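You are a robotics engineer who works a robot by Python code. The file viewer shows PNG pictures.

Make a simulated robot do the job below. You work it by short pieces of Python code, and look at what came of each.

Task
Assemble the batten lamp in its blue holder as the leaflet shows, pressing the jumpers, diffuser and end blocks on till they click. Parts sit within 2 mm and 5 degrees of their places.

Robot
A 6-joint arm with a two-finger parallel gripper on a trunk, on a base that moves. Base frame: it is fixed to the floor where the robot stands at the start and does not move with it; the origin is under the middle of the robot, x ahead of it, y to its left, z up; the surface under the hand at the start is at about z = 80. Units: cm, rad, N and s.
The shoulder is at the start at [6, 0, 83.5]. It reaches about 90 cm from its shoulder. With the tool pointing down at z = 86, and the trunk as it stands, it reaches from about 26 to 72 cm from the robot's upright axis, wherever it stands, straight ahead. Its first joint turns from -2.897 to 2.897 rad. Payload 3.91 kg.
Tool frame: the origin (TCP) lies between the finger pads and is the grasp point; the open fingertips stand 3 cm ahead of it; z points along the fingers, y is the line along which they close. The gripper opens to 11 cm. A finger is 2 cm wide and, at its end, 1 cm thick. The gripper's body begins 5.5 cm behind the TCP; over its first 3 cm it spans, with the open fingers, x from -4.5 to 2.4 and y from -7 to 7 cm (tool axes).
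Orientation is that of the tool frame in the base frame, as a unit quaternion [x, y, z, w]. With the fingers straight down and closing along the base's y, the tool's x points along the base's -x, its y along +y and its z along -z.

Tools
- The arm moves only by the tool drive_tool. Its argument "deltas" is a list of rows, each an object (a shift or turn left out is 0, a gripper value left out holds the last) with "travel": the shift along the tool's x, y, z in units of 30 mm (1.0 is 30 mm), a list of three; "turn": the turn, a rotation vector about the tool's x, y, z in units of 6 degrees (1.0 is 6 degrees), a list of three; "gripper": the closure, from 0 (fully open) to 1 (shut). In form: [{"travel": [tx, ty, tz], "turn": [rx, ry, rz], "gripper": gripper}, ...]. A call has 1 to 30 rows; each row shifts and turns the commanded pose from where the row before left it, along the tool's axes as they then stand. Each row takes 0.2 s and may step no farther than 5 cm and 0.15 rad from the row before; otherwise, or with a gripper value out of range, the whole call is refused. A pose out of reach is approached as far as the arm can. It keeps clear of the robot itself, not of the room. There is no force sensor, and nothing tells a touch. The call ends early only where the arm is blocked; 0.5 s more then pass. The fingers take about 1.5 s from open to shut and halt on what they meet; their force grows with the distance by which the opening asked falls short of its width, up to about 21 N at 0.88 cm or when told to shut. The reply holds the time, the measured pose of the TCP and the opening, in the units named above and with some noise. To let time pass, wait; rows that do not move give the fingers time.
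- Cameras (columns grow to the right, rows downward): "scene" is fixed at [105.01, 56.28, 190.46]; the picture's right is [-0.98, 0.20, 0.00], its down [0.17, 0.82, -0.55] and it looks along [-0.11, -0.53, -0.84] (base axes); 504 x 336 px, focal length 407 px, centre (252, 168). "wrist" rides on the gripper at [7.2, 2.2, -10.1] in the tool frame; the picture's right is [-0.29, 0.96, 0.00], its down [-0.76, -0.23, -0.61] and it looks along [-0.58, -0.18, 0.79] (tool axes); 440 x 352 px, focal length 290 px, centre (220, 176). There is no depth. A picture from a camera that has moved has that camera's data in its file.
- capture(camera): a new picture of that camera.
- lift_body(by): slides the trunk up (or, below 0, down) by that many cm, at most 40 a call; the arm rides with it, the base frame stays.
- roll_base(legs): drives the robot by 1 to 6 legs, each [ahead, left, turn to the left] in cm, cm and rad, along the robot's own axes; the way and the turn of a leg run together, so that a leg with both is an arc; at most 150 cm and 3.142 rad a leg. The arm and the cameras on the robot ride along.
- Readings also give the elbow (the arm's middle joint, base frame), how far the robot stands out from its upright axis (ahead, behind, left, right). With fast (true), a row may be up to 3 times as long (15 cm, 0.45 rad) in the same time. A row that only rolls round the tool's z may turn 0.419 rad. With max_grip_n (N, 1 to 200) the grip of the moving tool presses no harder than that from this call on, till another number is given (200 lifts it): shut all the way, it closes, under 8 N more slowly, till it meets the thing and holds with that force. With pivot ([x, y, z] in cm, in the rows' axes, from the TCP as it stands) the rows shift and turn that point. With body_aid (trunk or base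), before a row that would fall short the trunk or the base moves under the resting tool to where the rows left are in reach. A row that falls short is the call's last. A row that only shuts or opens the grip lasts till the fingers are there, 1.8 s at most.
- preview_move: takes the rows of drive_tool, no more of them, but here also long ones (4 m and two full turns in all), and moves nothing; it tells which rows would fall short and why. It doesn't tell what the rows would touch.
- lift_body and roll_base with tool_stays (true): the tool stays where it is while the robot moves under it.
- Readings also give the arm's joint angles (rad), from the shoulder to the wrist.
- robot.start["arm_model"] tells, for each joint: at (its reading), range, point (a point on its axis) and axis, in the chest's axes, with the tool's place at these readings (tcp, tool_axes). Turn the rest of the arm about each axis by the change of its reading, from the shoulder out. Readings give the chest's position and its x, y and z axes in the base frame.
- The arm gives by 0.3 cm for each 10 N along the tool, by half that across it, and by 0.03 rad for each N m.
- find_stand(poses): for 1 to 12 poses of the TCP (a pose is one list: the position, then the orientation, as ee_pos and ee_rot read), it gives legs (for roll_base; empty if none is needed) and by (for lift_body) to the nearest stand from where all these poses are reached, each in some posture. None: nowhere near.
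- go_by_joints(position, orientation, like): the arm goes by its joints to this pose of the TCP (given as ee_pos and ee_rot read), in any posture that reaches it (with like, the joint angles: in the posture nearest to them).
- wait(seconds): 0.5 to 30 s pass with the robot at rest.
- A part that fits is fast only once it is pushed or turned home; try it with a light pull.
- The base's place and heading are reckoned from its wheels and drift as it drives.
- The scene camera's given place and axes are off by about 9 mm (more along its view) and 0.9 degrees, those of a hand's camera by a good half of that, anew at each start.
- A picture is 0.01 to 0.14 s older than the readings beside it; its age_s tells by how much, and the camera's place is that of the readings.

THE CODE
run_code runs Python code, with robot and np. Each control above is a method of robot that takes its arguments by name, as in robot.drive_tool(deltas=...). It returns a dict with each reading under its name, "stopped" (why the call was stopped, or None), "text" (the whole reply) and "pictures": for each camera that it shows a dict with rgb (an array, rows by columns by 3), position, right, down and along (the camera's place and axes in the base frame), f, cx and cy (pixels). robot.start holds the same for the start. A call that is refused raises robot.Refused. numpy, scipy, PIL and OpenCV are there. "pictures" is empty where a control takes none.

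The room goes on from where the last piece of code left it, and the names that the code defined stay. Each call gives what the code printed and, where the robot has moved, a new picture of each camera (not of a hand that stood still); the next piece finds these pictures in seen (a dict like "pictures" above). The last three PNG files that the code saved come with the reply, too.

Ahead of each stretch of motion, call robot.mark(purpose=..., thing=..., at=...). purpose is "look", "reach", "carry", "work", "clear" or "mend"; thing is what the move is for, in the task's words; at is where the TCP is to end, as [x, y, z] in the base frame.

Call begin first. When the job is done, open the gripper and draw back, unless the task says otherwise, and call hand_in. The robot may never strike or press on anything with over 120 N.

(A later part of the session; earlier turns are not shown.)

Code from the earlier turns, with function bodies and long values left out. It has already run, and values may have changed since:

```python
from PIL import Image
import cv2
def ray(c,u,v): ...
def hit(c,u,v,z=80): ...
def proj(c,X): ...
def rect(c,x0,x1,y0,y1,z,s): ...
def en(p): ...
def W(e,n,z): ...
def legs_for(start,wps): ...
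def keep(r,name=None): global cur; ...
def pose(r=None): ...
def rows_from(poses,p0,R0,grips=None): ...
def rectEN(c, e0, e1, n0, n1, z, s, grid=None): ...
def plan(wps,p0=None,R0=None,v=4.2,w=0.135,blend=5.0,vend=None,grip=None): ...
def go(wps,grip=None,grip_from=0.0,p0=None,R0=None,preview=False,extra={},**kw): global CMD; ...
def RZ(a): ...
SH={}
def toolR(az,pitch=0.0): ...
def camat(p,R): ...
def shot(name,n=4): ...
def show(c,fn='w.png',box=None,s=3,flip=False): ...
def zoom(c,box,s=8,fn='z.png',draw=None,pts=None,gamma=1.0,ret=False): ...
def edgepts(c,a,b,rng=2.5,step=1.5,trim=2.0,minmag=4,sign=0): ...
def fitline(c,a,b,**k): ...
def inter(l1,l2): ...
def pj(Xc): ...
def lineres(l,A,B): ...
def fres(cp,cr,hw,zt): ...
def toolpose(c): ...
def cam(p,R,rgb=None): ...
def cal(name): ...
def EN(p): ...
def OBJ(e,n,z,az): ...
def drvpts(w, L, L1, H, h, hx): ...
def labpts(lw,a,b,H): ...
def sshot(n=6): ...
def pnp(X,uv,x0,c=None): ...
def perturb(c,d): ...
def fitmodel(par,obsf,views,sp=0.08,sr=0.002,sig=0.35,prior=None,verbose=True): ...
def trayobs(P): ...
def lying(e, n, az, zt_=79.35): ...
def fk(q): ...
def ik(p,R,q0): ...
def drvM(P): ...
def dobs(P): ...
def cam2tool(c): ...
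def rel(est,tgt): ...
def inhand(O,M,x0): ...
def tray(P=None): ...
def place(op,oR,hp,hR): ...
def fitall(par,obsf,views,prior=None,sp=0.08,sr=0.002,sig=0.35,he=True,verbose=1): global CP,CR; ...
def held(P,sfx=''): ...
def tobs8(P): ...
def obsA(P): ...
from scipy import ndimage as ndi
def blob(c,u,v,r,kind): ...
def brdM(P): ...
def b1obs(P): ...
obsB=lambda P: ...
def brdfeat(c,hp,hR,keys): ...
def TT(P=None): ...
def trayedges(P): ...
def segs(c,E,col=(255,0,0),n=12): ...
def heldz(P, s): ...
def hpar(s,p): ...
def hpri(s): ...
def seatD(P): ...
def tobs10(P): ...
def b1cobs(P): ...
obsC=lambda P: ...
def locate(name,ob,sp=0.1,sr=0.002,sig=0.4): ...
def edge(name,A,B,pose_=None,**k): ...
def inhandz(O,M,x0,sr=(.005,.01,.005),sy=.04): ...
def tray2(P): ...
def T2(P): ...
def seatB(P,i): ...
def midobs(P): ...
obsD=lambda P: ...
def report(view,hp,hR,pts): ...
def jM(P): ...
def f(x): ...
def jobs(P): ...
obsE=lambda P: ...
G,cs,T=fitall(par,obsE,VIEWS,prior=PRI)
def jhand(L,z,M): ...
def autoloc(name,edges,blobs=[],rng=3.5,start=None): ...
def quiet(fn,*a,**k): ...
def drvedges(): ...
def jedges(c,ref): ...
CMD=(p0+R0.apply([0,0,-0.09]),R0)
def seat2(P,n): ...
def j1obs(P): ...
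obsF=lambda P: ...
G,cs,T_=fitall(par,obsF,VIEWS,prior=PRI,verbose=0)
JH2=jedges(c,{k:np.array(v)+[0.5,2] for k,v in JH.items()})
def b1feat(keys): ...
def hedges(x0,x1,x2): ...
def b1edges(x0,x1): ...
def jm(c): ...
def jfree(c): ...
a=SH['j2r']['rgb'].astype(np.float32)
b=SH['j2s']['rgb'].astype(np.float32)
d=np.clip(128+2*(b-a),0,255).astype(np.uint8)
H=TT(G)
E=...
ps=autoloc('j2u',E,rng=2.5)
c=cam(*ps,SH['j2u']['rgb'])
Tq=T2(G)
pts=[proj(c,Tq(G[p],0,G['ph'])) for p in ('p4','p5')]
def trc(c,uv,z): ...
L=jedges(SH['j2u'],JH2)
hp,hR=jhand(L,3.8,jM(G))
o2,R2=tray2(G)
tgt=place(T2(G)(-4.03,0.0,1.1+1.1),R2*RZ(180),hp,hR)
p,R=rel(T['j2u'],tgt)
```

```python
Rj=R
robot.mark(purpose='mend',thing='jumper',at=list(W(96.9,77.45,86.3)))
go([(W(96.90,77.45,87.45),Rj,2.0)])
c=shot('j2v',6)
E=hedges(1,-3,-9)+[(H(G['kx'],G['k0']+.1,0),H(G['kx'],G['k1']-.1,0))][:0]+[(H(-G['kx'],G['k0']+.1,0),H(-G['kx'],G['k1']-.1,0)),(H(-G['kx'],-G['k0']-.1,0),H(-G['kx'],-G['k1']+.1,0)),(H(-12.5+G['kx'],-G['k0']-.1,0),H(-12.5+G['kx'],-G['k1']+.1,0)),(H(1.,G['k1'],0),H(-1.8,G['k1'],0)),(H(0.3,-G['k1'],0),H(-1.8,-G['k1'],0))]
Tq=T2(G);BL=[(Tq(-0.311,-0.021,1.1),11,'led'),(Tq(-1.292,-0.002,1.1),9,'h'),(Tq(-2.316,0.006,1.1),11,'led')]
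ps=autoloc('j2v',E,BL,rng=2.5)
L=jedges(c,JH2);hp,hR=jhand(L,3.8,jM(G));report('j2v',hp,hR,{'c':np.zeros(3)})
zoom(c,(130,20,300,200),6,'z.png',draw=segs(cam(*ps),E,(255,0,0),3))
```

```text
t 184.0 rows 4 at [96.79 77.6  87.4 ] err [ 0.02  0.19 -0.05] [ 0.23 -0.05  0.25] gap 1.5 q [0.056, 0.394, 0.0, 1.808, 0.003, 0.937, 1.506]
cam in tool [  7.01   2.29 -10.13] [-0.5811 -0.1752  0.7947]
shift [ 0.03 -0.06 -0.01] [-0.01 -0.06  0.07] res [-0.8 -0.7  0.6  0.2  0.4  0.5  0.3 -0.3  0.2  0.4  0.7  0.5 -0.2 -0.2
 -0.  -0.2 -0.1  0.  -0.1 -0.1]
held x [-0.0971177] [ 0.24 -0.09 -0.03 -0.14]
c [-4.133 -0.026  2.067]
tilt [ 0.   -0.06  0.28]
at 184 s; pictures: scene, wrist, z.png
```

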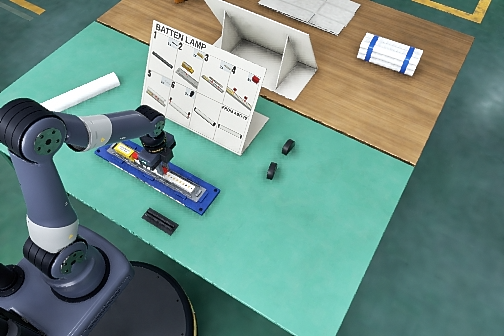

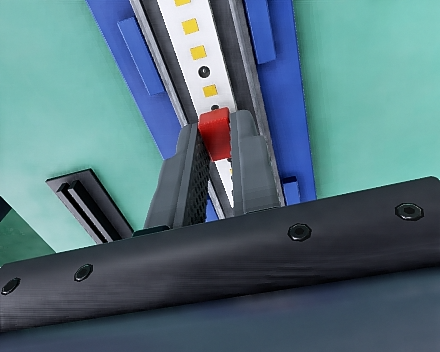

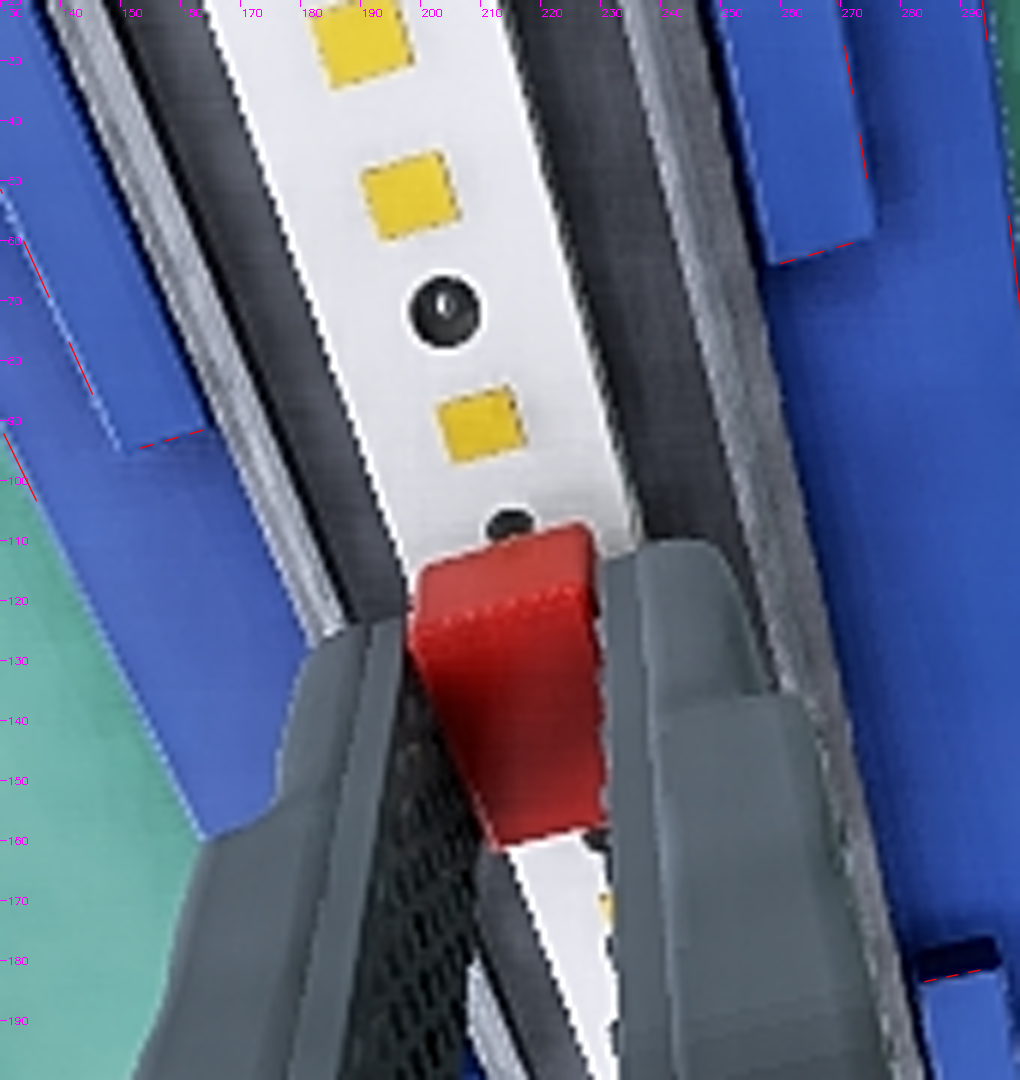

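```python
robot.mark(purpose='work',thing='jumper',at=list(W(96.95,77.5,86.35)))
go([(W(97.02,77.50,86.9),Rj,0.6),(W(97.02,77.52,85.3),Rj,0.5)],blend=0.2)
keep(robot.wait(seconds=0.6))
c=shot('j2w',6)
ps=autoloc('j2w',E,[],rng=2.5)
L=jedges(c,JH2);print({k:np.mean(x,0).round(2) for k,x in L.items()});hp,hR=jhand(L,3.8,jM(G));report('j2w',hp,hR,{'c':np.zeros(3)})
jm(c);print(EN(pose()[0]))
zoom(c,(130,20,300,200),6,'z.png',draw=segs(cam(*ps),E,(255,0,0),3))
```

```text
t 185.5 rows 6 at [96.81 77.5  86.41] err [-0.16  0.13  1.11] [-0.16  0.22  0.3 ] gap 1.56 q [0.051, 0.417, 0.0, 1.82, 0.0, 0.897, 1.513]
cam in tool [  7.26   2.17 -10.08] [-0.5825 -0.1756  0.7936]
shift [-0.   -0.02 -0.01] [ 0.01 -0.07  0.12] res [-0.8 -0.8  0.5  0.1  0.6  0.2  0.1  0.2  0.2  0.2  0.8  0.5 -0.7 -0. ]
{'nb': array([213.43, 111.63]), 'ft': array([222.08, 160.79])}
held x [-0.16531772] [-0.05 -0.32  0.27  0.17]
c [-4.091 -0.045  1.035]
tilt [-0.42 -0.07  0.39]
[array([188.1 ,  32.34]), array([196.66,  59.69]), array([209.24,  99.59])] [213.95 171.64] holder [array([117.8,  82.6]), array([305.12,  95.16]), array([290.6 , 193.54])] {'nb': array([213.43, 111.63]), 'ft': array([222.08, 160.79])}
[96.81131592 77.50355676 86.38      ]
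at 186 s; pictures: scene, wrist, z.png
```

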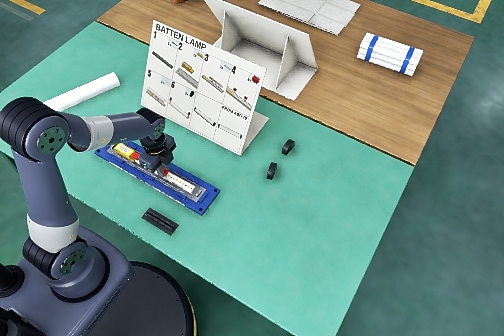

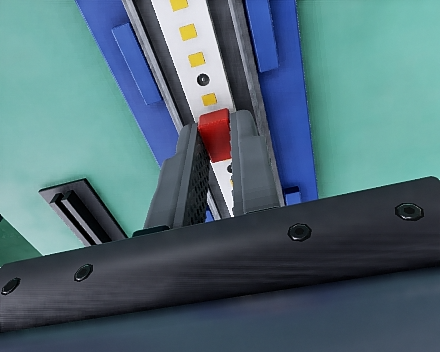

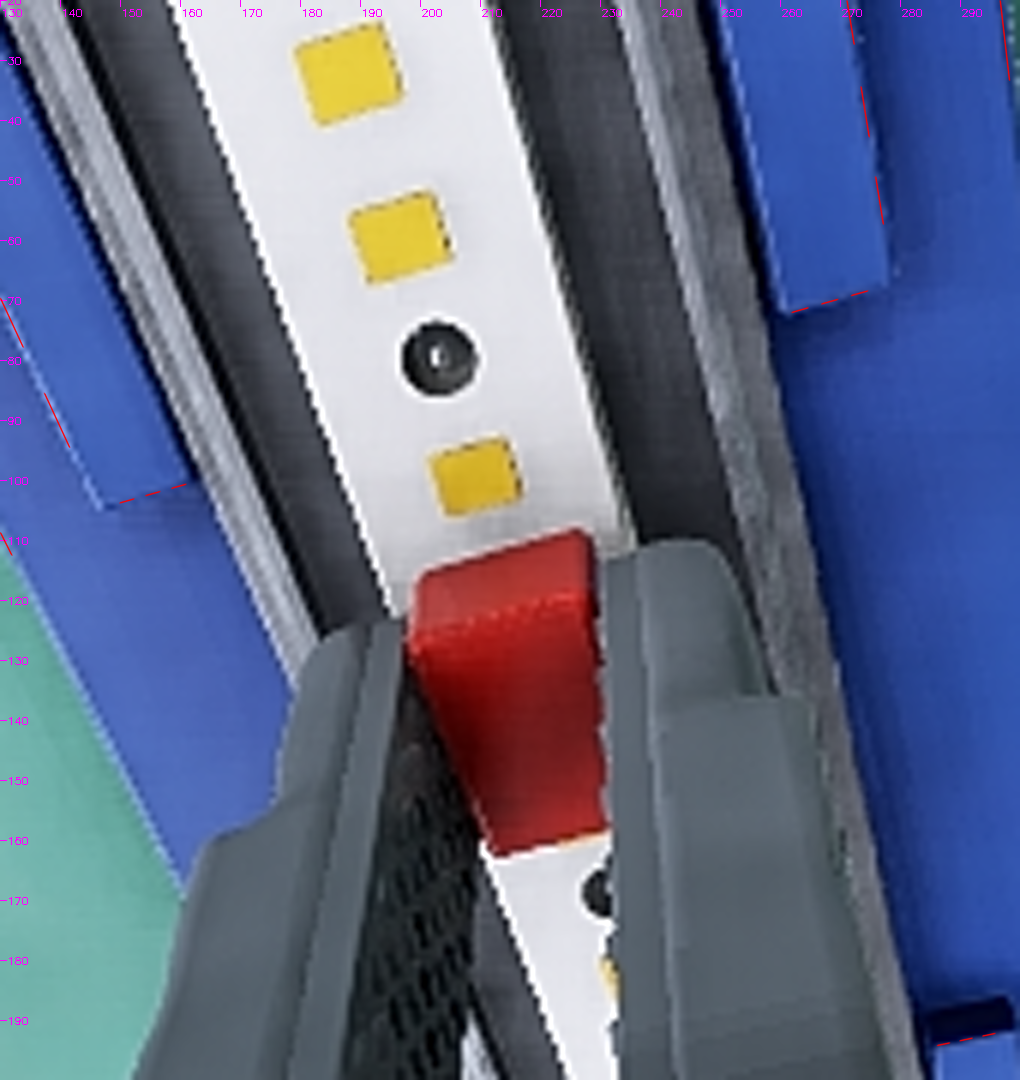

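```python
robot.mark(purpose='work',thing='jumper',at=list(W(96.85,77.5,86.7)))
go([(W(96.92,77.45,86.68),Rj,0.5)])
c=shot('j2x',6);jm(c);print(EN(pose()[0]))
def diffim(a,b,fn):
    a=SH[a]['rgb'].astype(np.float32);b=SH[b]['rgb'].astype(np.float32)
    d=np.clip(128+2*(b-a),0,255).astype(np.uint8)
    Image.fromarray(cv2.resize(d[:260,40:360],None,fx=3,fy=3,interpolation=cv2.INTER_CUBIC)).save(fn)
diffim('j2w','j2x','d1.png')
```

```text
t 187.5 rows 5 at [96.89 77.44 86.75] err [-0.03  0.01  0.07] [ 0.08 -0.12  0.25] gap 1.52 q [0.052, 0.408, 0.0, 1.815, 0.003, 0.916, 1.511]
cam in tool [  7.17   2.09 -10.16] [-0.5825 -0.1751  0.7937]
[array([188.8 ,  31.42]), array([197.32,  58.22]), array([209.77,  97.44])] [214.94 171.27] holder [array([119.81,  81.6 ]), array([303.83,  95.33]), array([290.13, 191.25])] {'nb': array([213.42, 111.63]), 'ft': array([222.04, 160.74])}
[96.88717548 77.43763766 86.75      ]
at 187 s; pictures: scene, wrist, d1.png
```

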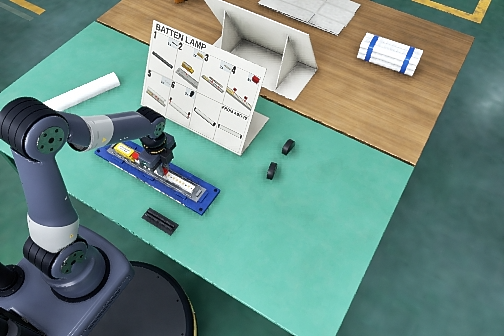

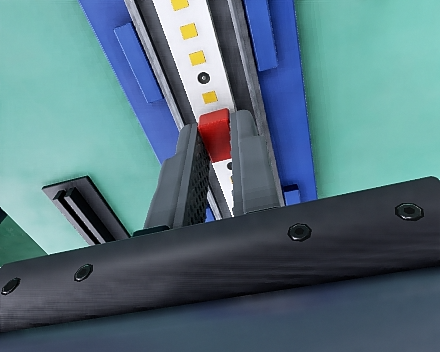

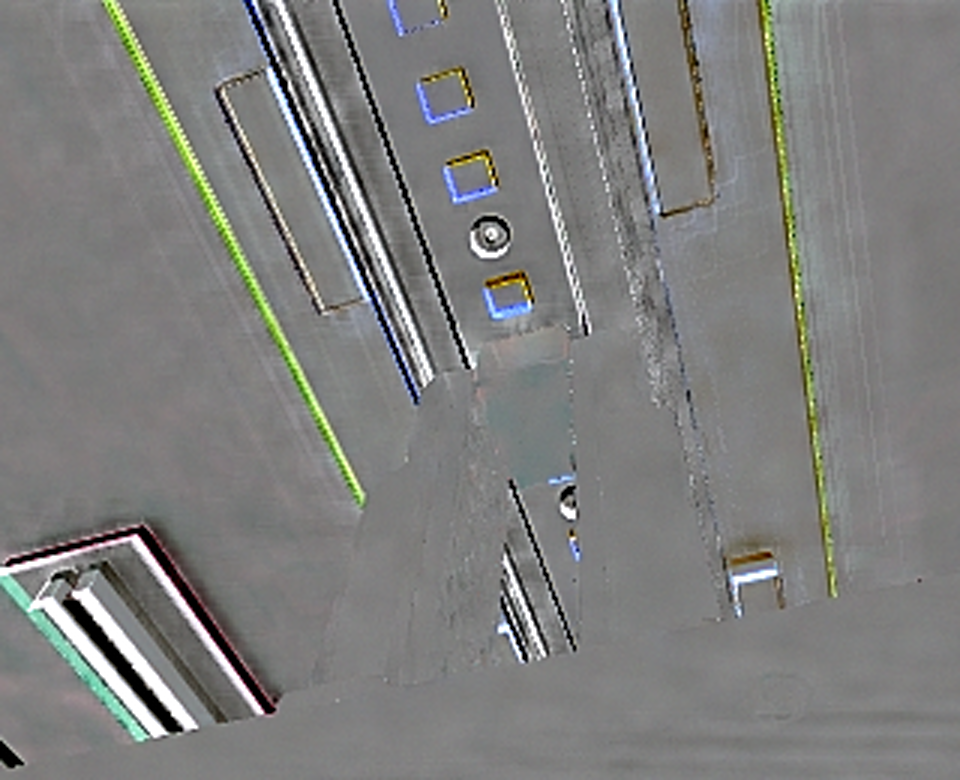

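```python
for k in ['j1a','j1b','j1c','j1d','j1e','j1f','j1g','j2a','j2b','j2c','j2d','j2g','j2i','j2n','j2o','j2p','j2q','j2u','j2v','j2w','j2x']:
    c=SH[k]
    try:
        L=jedges(c,JH2)
        def yat(l,x): a,b=l;return a[1]+(b[1]-a[1])*(x-a[0])/(b[0]-a[0])
        s='nb %.2f ft %.2f len %.2f'%(yat(L['nb'],213),yat(L['ft'],222),yat(L['ft'],222)-yat(L['nb'],213))
    except Exception as ex: s=''
    print(k,np.round(EN(toolpose(c)[0]),2),None if c['cmd'] is None else np.round(EN(c['cmd'][0]),2),c['gap'],s)
ims=[zoom(SH[k],(170,80,260,190),6,ret=True,gamma=0.8) for k in ['j1g','j2o','j2q']]
Image.fromarray(np.hstack(ims)).save('z.png')
ims=[zoom(SH[k],(170,80,260,190),6,ret=True,gamma=0.8) for k in ['j1b','j2b','j2c']]
Image.fromarray(np.hstack(ims)).save('z2.png')
```

```text
j1a [91.56 90.26 84.95] [91.76 90.38 84.89] 2.91 nb 110.93 ft 160.91 len 49.98
j1b [107.75  77.35  88.08] [107.93  77.51  87.99] 1.47 nb 111.38 ft 160.62 len 49.25
j1c [107.81  77.5   87.36] [107.9   77.62  87.15] 1.47 nb 111.25 ft 160.64 len 49.39
j1d [107.88  77.42  86.32] [107.89  77.57  85.85] 1.47 nb 111.46 ft 160.65 len 49.19
j1e [107.86  77.43  86.31] [107.89  77.57  85.25] 1.47 nb 111.49 ft 160.68 len 49.19
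j1f [107.88  77.39  86.62] [107.89  77.57  86.65] 1.47 nb 111.53 ft 160.78 len 49.25
j1g [107.82  77.57  86.26] [107.89  77.57  86.19] 2.9 nb 111.20 ft 160.62 len 49.41
j2a [86.24 90.33 85.02] [86.43 90.42 84.89] 2.9 nb 113.30 ft 164.69 len 51.39
j2b [96.94 77.47 87.44] [96.99 77.52 87.53] 1.52 nb 114.50 ft 163.33 len 48.82
j2c [96.8  77.46 86.31] [96.87 77.58 86.08] 1.52 nb 114.43 ft 163.38 len 48.95
j2d [96.83 77.46 86.28] [96.87 77.58 85.38] 1.51 nb 114.43 ft 163.36 len 48.92
j2g [96.93 77.49 86.23] [96.95 77.6  85.13] 1.53 nb 114.88 ft 163.95 len 49.07
j2i [96.9  77.56 86.23] [96.95 77.63 85.25] 1.52 nb 115.02 ft 164.17 len 49.15
j2n [96.84 77.48 86.4 ] [96.98 77.62 85.5 ] 1.5 nb 113.42 ft 162.40 len 48.98
j2o [96.97 77.67 86.37] [96.98 77.62 86.25] 2.61 nb 114.45 ft 163.16 len 48.71
code24:39: RuntimeWarning: invalid value encountered in divide
  m=(E*w[:,None]).sum(0)/w.sum();_,_,V=np.linalg.svd((E-m)*np.sqrt(w)[:,None],full_matrices=False);r_=(E-m)@V[1];w=1/(1+(r_/0.3)**2)
j2p [96.76 77.57 87.3 ] [96.83 77.45 85.6 ] 0.01 
j2q [96.78 77.53 86.43] [96.88 77.42 86.43] 2.5 nb 110.44 ft 160.08 len 49.63
j2u [96.79 77.56 91.73] [96.88 77.42 91.76] 1.5 nb 110.50 ft 160.27 len 49.77
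j2v [96.7  77.55 87.41] [96.9  77.45 87.45] 1.5 nb 110.74 ft 159.38 len 48.63
j2w [96.84 77.52 86.38] [97.02 77.52 85.3 ] 1.52 nb 111.75 ft 160.81 len 49.05
j2x [96.86 77.49 86.78] [96.92 77.45 86.68] 1.52 nb 111.75 ft 160.75 len 48.99
at 187 s; pictures: z.png, z2.png
```

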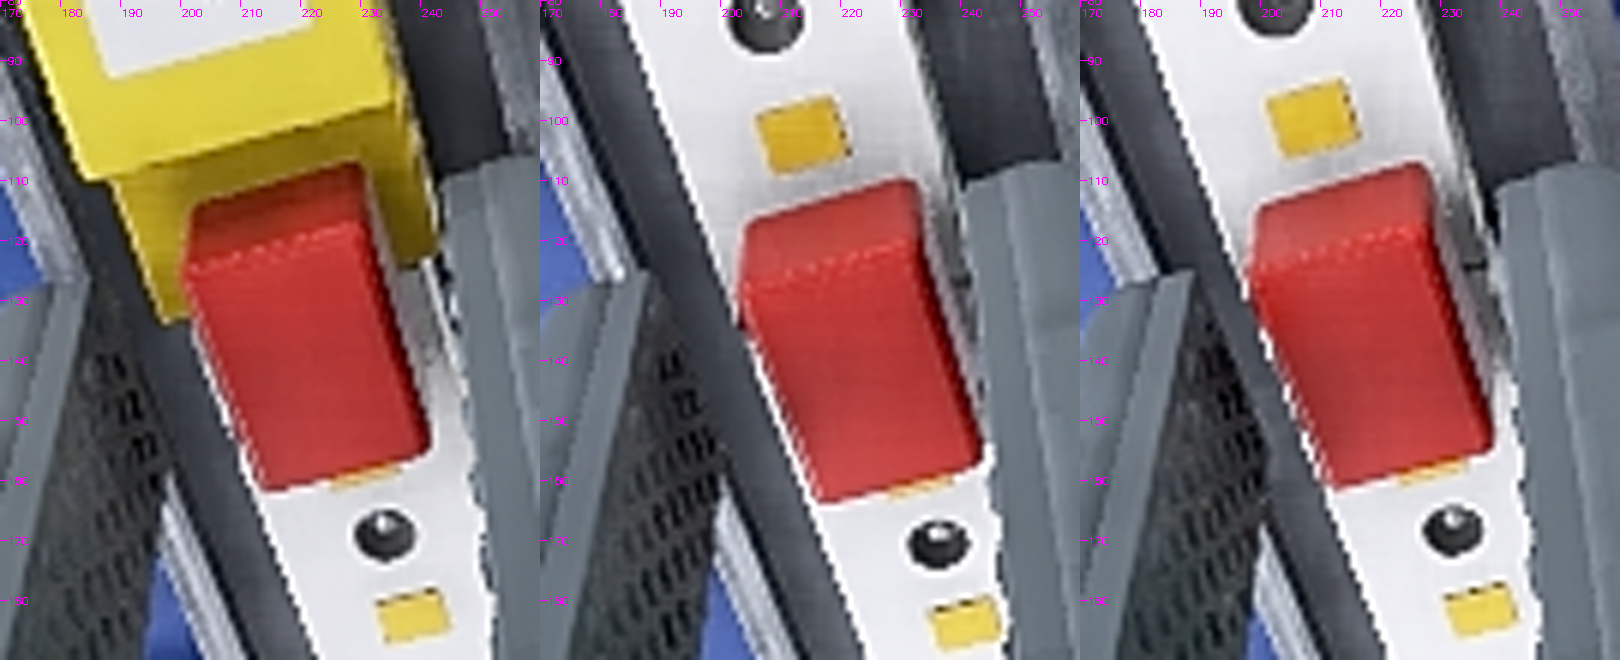

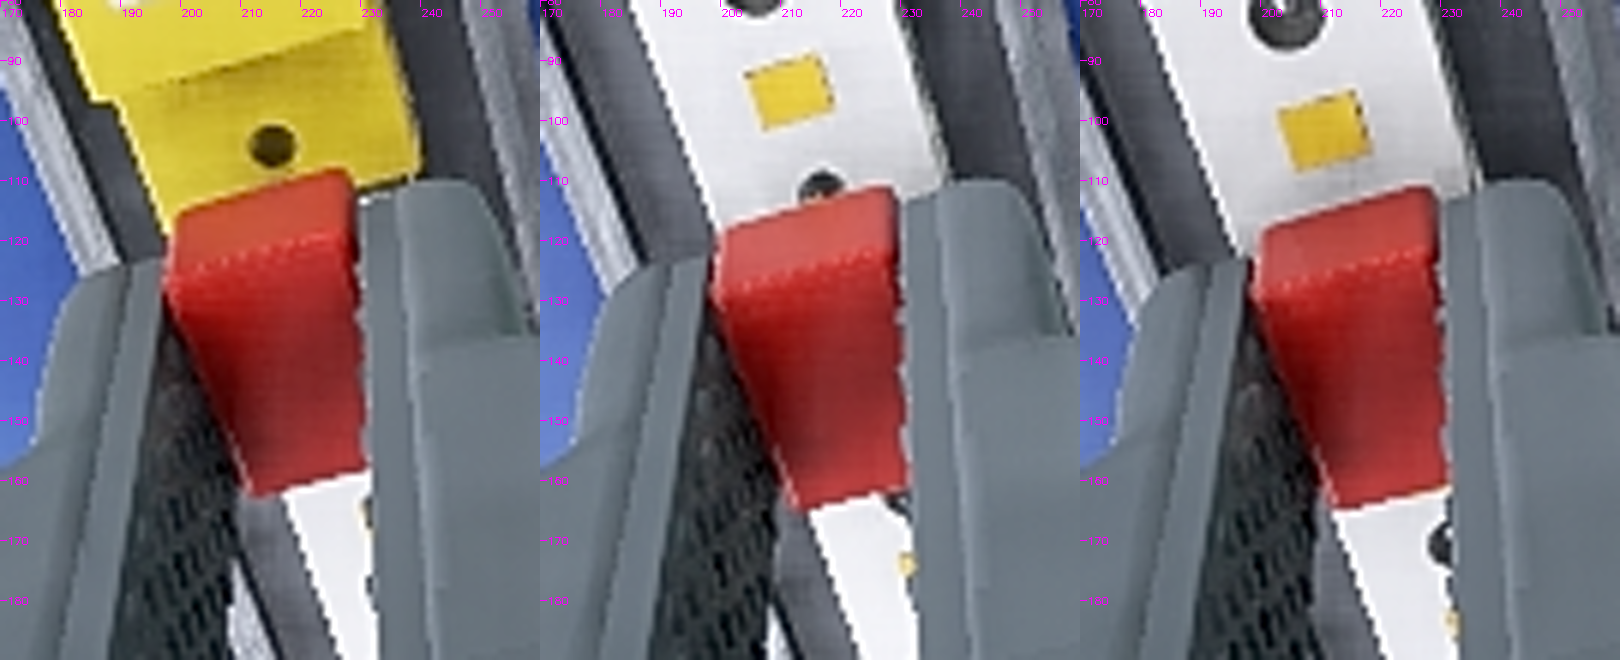

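```python
def shiftline(a,b,p,q,rng=3):
    la=fitline(SH[a],p,q,rng=rng,trim=1,step=1);lb=fitline(SH[b],*la,rng=rng,trim=1,step=1)
    d=(la[1]-la[0]);d/=np.linalg.norm(d);nrm=np.array([d[1],-d[0]])
    return la,[round(float((lb[i]-la[i])@nrm),2) for i in (0,1)]
A=zoom(SH['j1e'],(60,0,330,230),4,ret=True,gamma=0.7);B=zoom(SH['j1f'],(60,0,330,230),4,ret=True,gamma=0.7)
Image.fromarray(A).save('a.png');Image.fromarray(B).save('b.png')
# profile across left rail and right rail at several rows
import matplotlib;matplotlib.use('Agg');import matplotlib.pyplot as plt
fig,ax=plt.subplots(4,2,figsize=(16,12))
for j,(a,b) in enumerate([('j1e','j1f'),('j2w','j2x')]):
    for i,(row,x0,x1) in enumerate([(15,70,165),(70,100,180),(110,120,200),(208,200,240)]):
        for k,col in ((a,'b'),(b,'r')):
            im=SH[k]['rgb'].astype(float).mean(-1)
            # shear along rail direction to average 9 rows
            prof=np.mean([ndi.shift(im[row+d],-d*0.42,order=1) for d in range(-4,5)],0)
            ax[i,j].plot(np.arange(x0,x1),prof[x0:x1],col)
        ax[i,j].set_title('%s/%s row %d'%(a,b,row))
plt.tight_layout();plt.savefig('p.png',dpi=80)
```

```text
Traceback (most recent call last):
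  File "code109", line 8, in <module>
    import matplotlib;matplotlib.use('Agg');import matplotlib.pyplot as plt
    ^^^^^^^^^^^^^^^^^
ModuleNotFoundError: No module named 'matplotlib'
at 187 s; pictures: a.png, b.png
```

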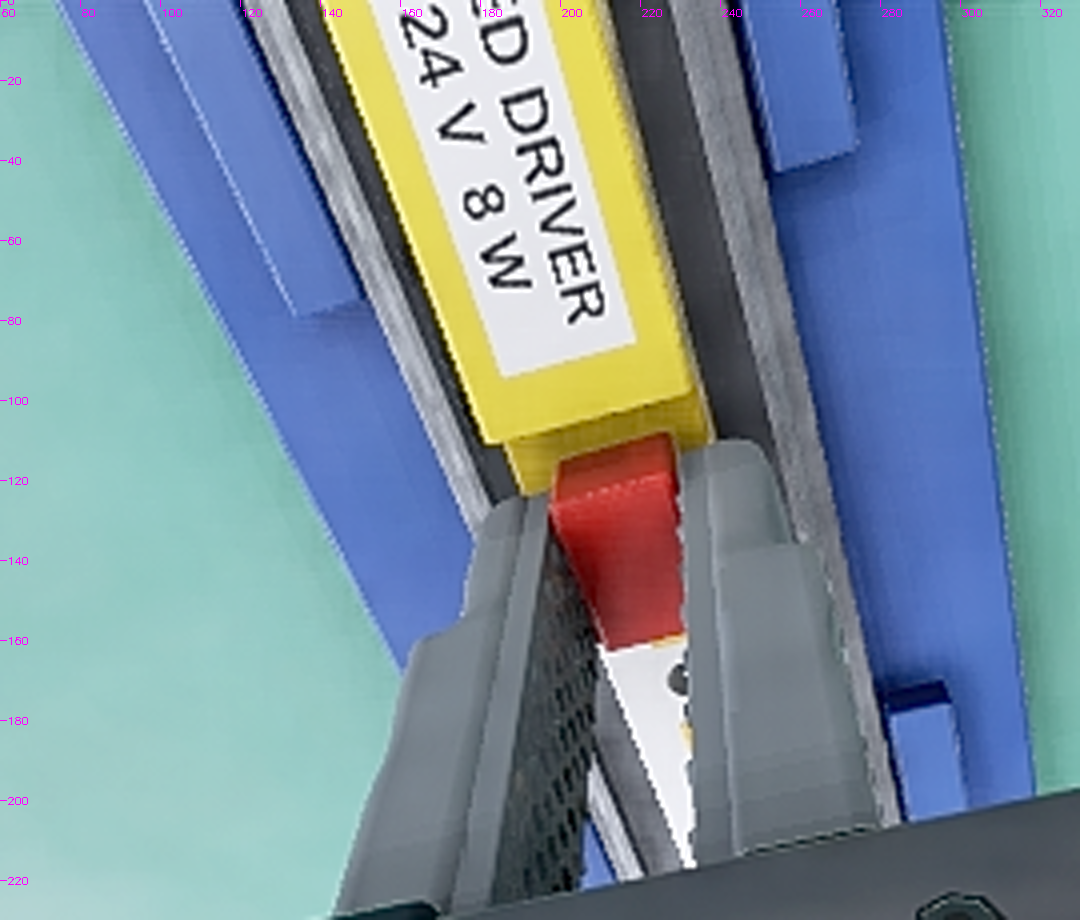

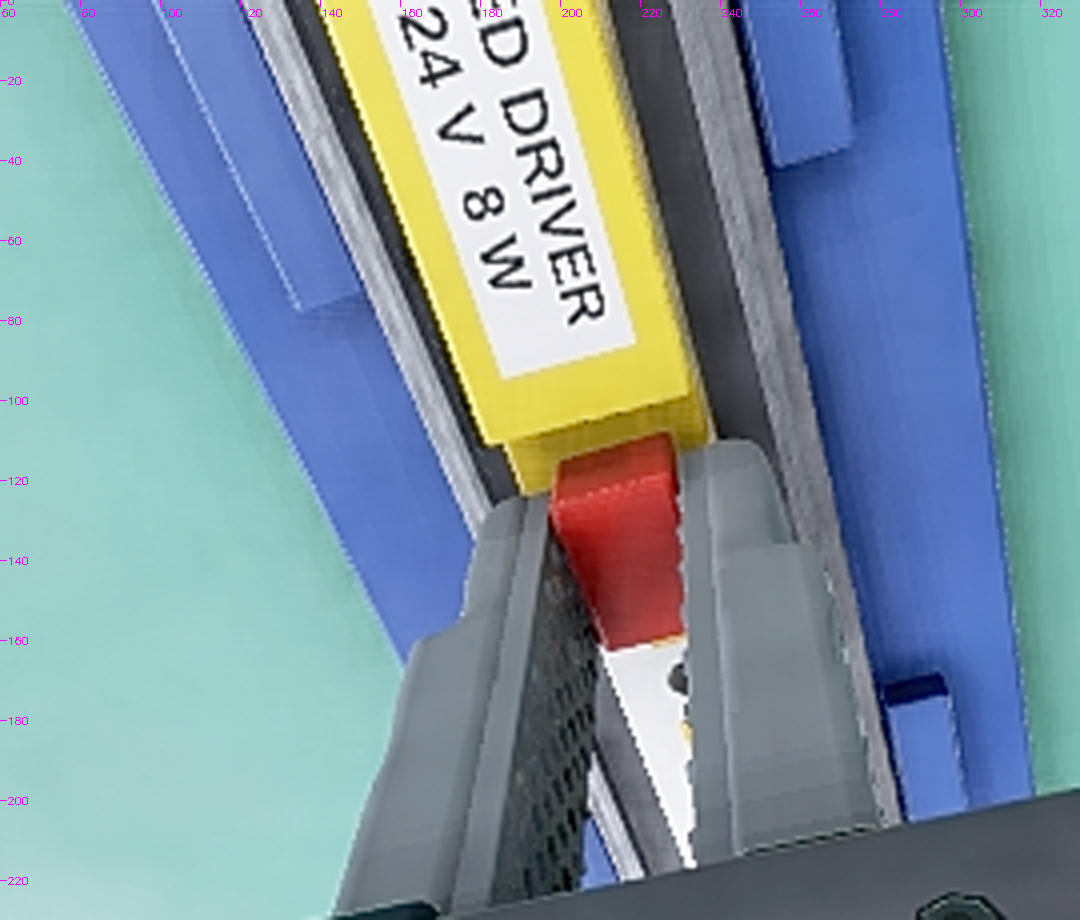

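```python
robot.mark(purpose='mend',thing='jumper',at=list(W(96.85,77.5,86.35)))
go([(W(96.92,77.45,92.6),Rj,2.5)])
go([(W(96.96,77.50,87.3),Rj,2.0)])
c=shot('j2y',6)
ps=autoloc('j2y',E,[],rng=2.5)
L=jedges(c,JH2);print({k:np.mean(x,0).round(2) for k,x in L.items()})
for zz in (3.7,3.8):
    hp,hR=jhand(L,zz,jM(G));report('j2y',hp,hR,{'c':np.zeros(3)})
cc=cam(*ps,c['rgb'])
for X,r_,kd in BL: print(kd,trc(cc,blob(c,*proj(cc,X),r_,kd),1.1))
```

```text
t 188.7 rows 4 at [96.78 77.46 92.79] err [-0.09  0.1   0.19] [ 0.08 -0.12  0.25] gap 1.52 q [0.052, 0.304, 0.0, 1.737, 0.003, 1.1, 1.511]
t 190.2 rows 5 at [96.9  77.55 87.38] err [-0.01  0.07  0.08] [ 0.08 -0.12  0.25] gap 1.52 q [0.051, 0.396, 0.0, 1.81, 0.003, 0.934, 1.511]
cam in tool [  7.08   2.3  -10.15] [-0.5827 -0.1759  0.7935]
shift [ 0.04 -0.01 -0.1 ] [ 0.   -0.1   0.05] res [-0.7 -0.8  0.3  0.1  0.4  0.3  0.2  0.1  0.2  0.4  0.7  0.4  0.2 -1.1]
{'nb': array([213.42, 111.63]), 'ft': array([222.07, 160.69])}
held x [-0.11048664] [ 0.23 -0.16  0.01 -0.07]
c [-3.99  -0.025  2.073]
tilt [ 0.02 -0.18  0.3 ]
held x [-0.16256422] [ 0.05 -0.34  0.2   0.12]
c [-4.041 -0.025  1.972]
tilt [ 0.02 -0.18  0.3 ]
led [-0.248 -0.055  1.1  ]
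h [-1.221 -0.053  1.1  ]
led [-2.25  -0.041  1.1  ]
at 190 s; pictures: scene, wrist
```

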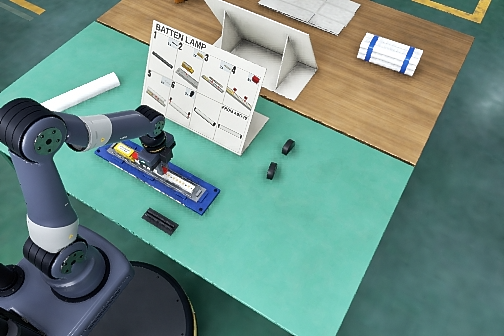

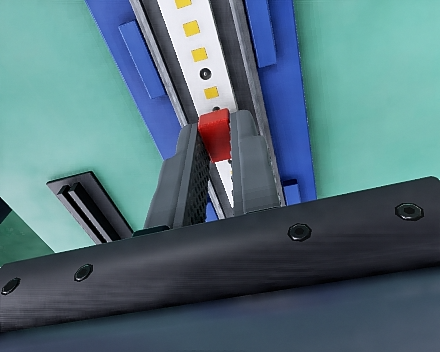

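```python
robot.mark(purpose='work',thing='jumper',at=list(W(96.88,77.5,86.3)))
go([(W(96.96,77.50,85.3),Rj,0.35)])
keep(robot.wait(seconds=0.5))
c=shot('j2z',6);jm(c);print(EN(pose()[0]))
go([(W(96.92,77.45,86.1),Rj,0.5)])
def grip(gap,n=1,**kw):
    global CMD
    r=keep(robot.drive_tool(deltas=[{'gripper':float(np.clip(1-gap/11,0,1))}]*n,**kw));print('gap',r['finger_gap'],np.round(EN(pose()[0]),2),r['stopped']);return r
grip(2.3)
c=shot('j3a',6);jm(c)
zoom(c,(130,20,300,200),6,'z.png')
```

```text
t 191.9 rows 8 at [96.9  77.56 86.33] err [-0.01  0.08  1.03] [-0.05  0.18  0.25] gap 1.52 q [0.051, 0.421, 0.0, 1.817, 0.002, 0.901, 1.513]
cam in tool [  7.1    2.28 -10.16] [-0.5821 -0.1759  0.7938]
[array([188.28,  32.32]), array([196.96,  59.7 ]), array([209.66,  99.62])] [213.88 171.66] holder [array([117.69,  82.66]), array([305.26,  95.15]), array([290.73, 194.18])] {'nb': array([213.49, 111.83]), 'ft': array([222.15, 161.05])}
[96.89780956 77.55758314 86.32      ]
t 193.5 rows 4 at [96.88 77.54 86.32] err [0.04 0.09 0.22] [-0.03 -0.07  0.4 ] gap 1.51 q [0.054, 0.417, 0.0, 1.817, 0.005, 0.904, 1.508]
gap 2.3 [96.69 77.42 86.23] None
cam in tool [  7.19   2.31 -10.08] [-0.5811 -0.1784  0.794 ]
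[array([186.08,  31.36]), array([195.02,  59.15]), array([208.04,  99.68])] [212.43 172.22] holder [array([115.47,  83.79]), array([305.09,  95.17]), array([290.38, 193.32])] {'nb': array([213.48, 111.79]), 'ft': array([222.39, 161.89])}
at 194 s; pictures: scene, wrist, z.png
```

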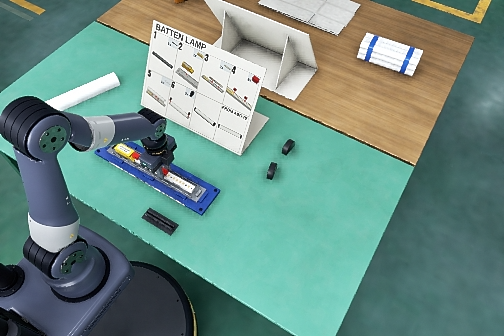

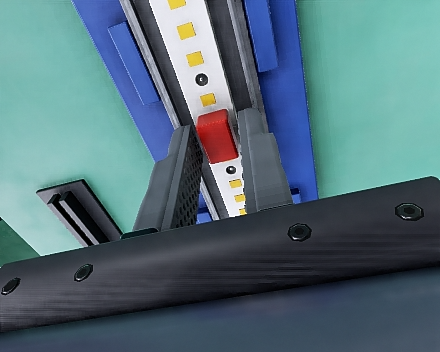

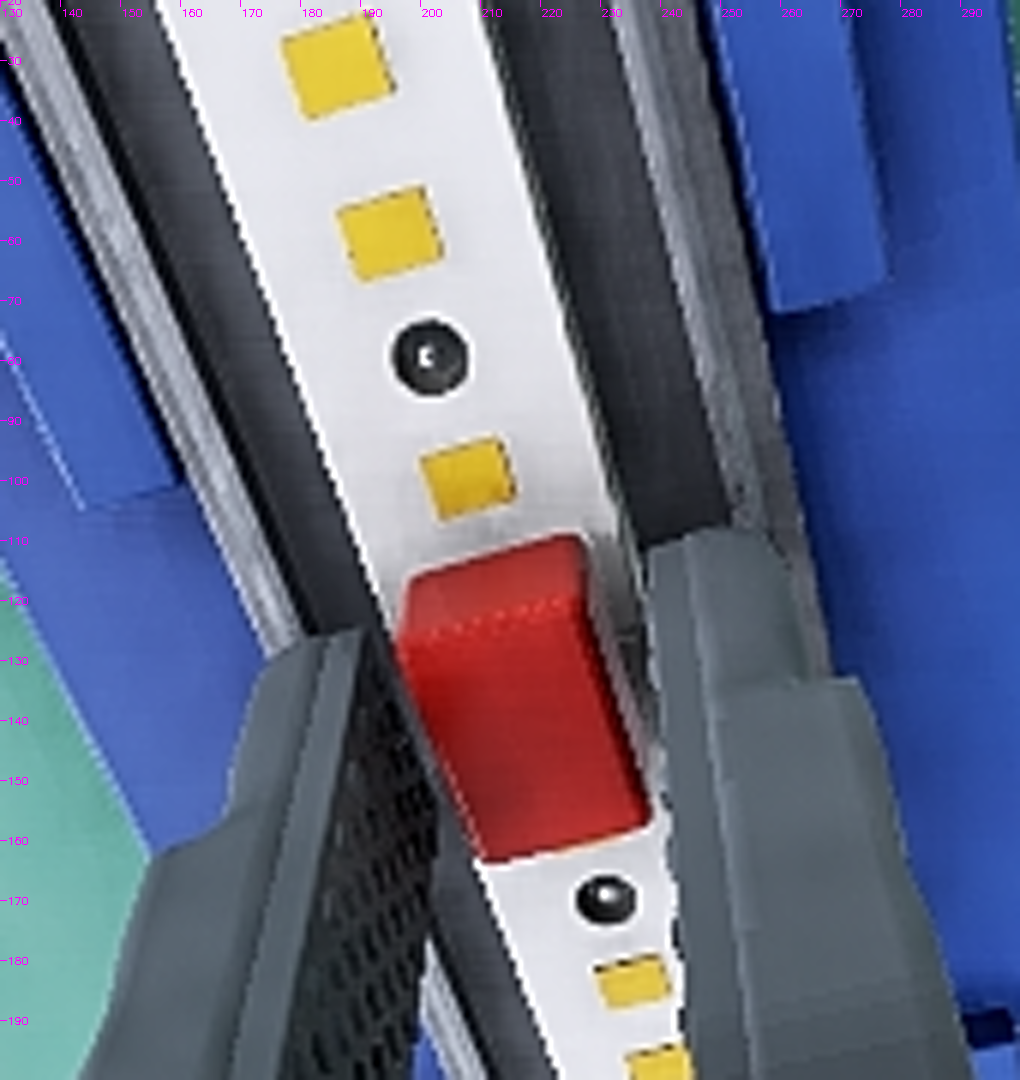

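```python
robot.mark(purpose='work',thing='jumper',at=list(W(96.85,77.5,86.7)))
grip(0,max_grip_n=1.5)
c=shot('j3b',6);jm(c)
go([(W(96.92,77.47,86.62),Rj,0.3)])
c=shot('j3c',6);jm(c)
diffim('j3b','j3c','d1.png')
```

```text
gap 1.56 [96.7  77.46 86.2 ] None
cam in tool [ 7.29  2.25 -9.97] [-0.5826 -0.1777  0.7931]
[array([186.89,  31.6 ]), array([195.94,  59.49]), array([208.9 , 100.18])] [212.87 172.05] holder [array([115.15,  83.95]), array([305.11,  95.16]), array([291.13, 196.25])] {'nb': array([213.66, 112.44]), 'ft': array([222.53, 162.57])}
t 196.8 rows 4 at [96.83 77.49 86.76] err [-0.06  0.08  0.14] [-0.28 -0.1   0.3 ] gap 1.56 q [0.054, 0.407, 0.0, 1.819, 0.007, 0.909, 1.504]
cam in tool [  7.2    2.06 -10.2 ] [-0.584  -0.1742  0.7929]
[array([189.99,  30.74]), array([198.46,  57.56]), array([210.98,  96.85])] [215.96 170.86] holder [array([119.57,  81.72]), array([303.63,  95.35]), array([290.15, 191.27])] {'nb': array([213.6 , 112.22]), 'ft': array([222.42, 162.19])}
at 197 s; pictures: scene, wrist, d1.png
```

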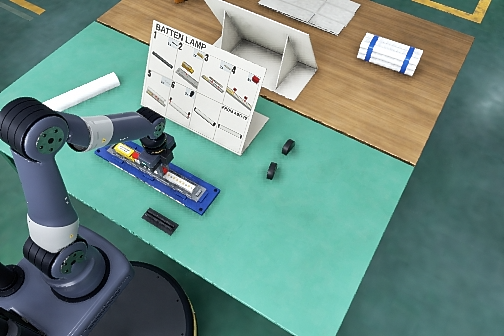

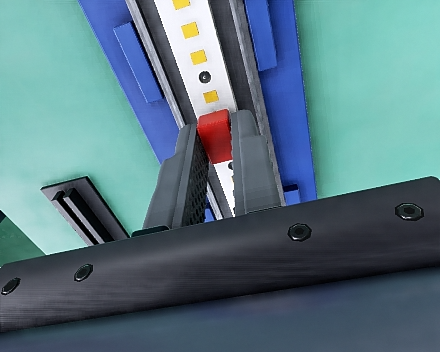

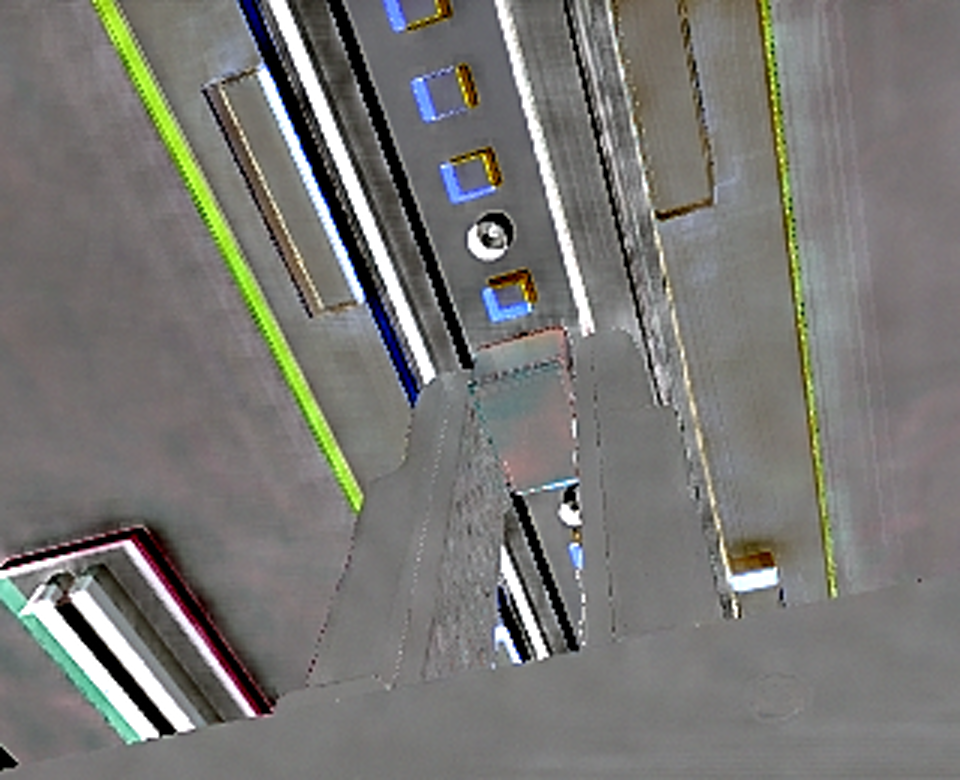

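```python
Image.fromarray(np.vstack([np.hstack([cv2.resize(SH[k]['rgb'][:250],None,fx=2,fy=2,interpolation=cv2.INTER_CUBIC) for k in row]) for row in (['drv10','b1a'],['mid','b2a'],['b2f','b2g'])])).save('m1.png')
im=SH['leaf']['rgb'][60:200,10:240][::-1,::-1]
Image.fromarray(cv2.resize(np.ascontiguousarray(im),None,fx=7,fy=7,interpolation=cv2.INTER_LANCZOS4)).save('m2.png')
```

```text
at 197 s; pictures: m1.png, m2.png
```

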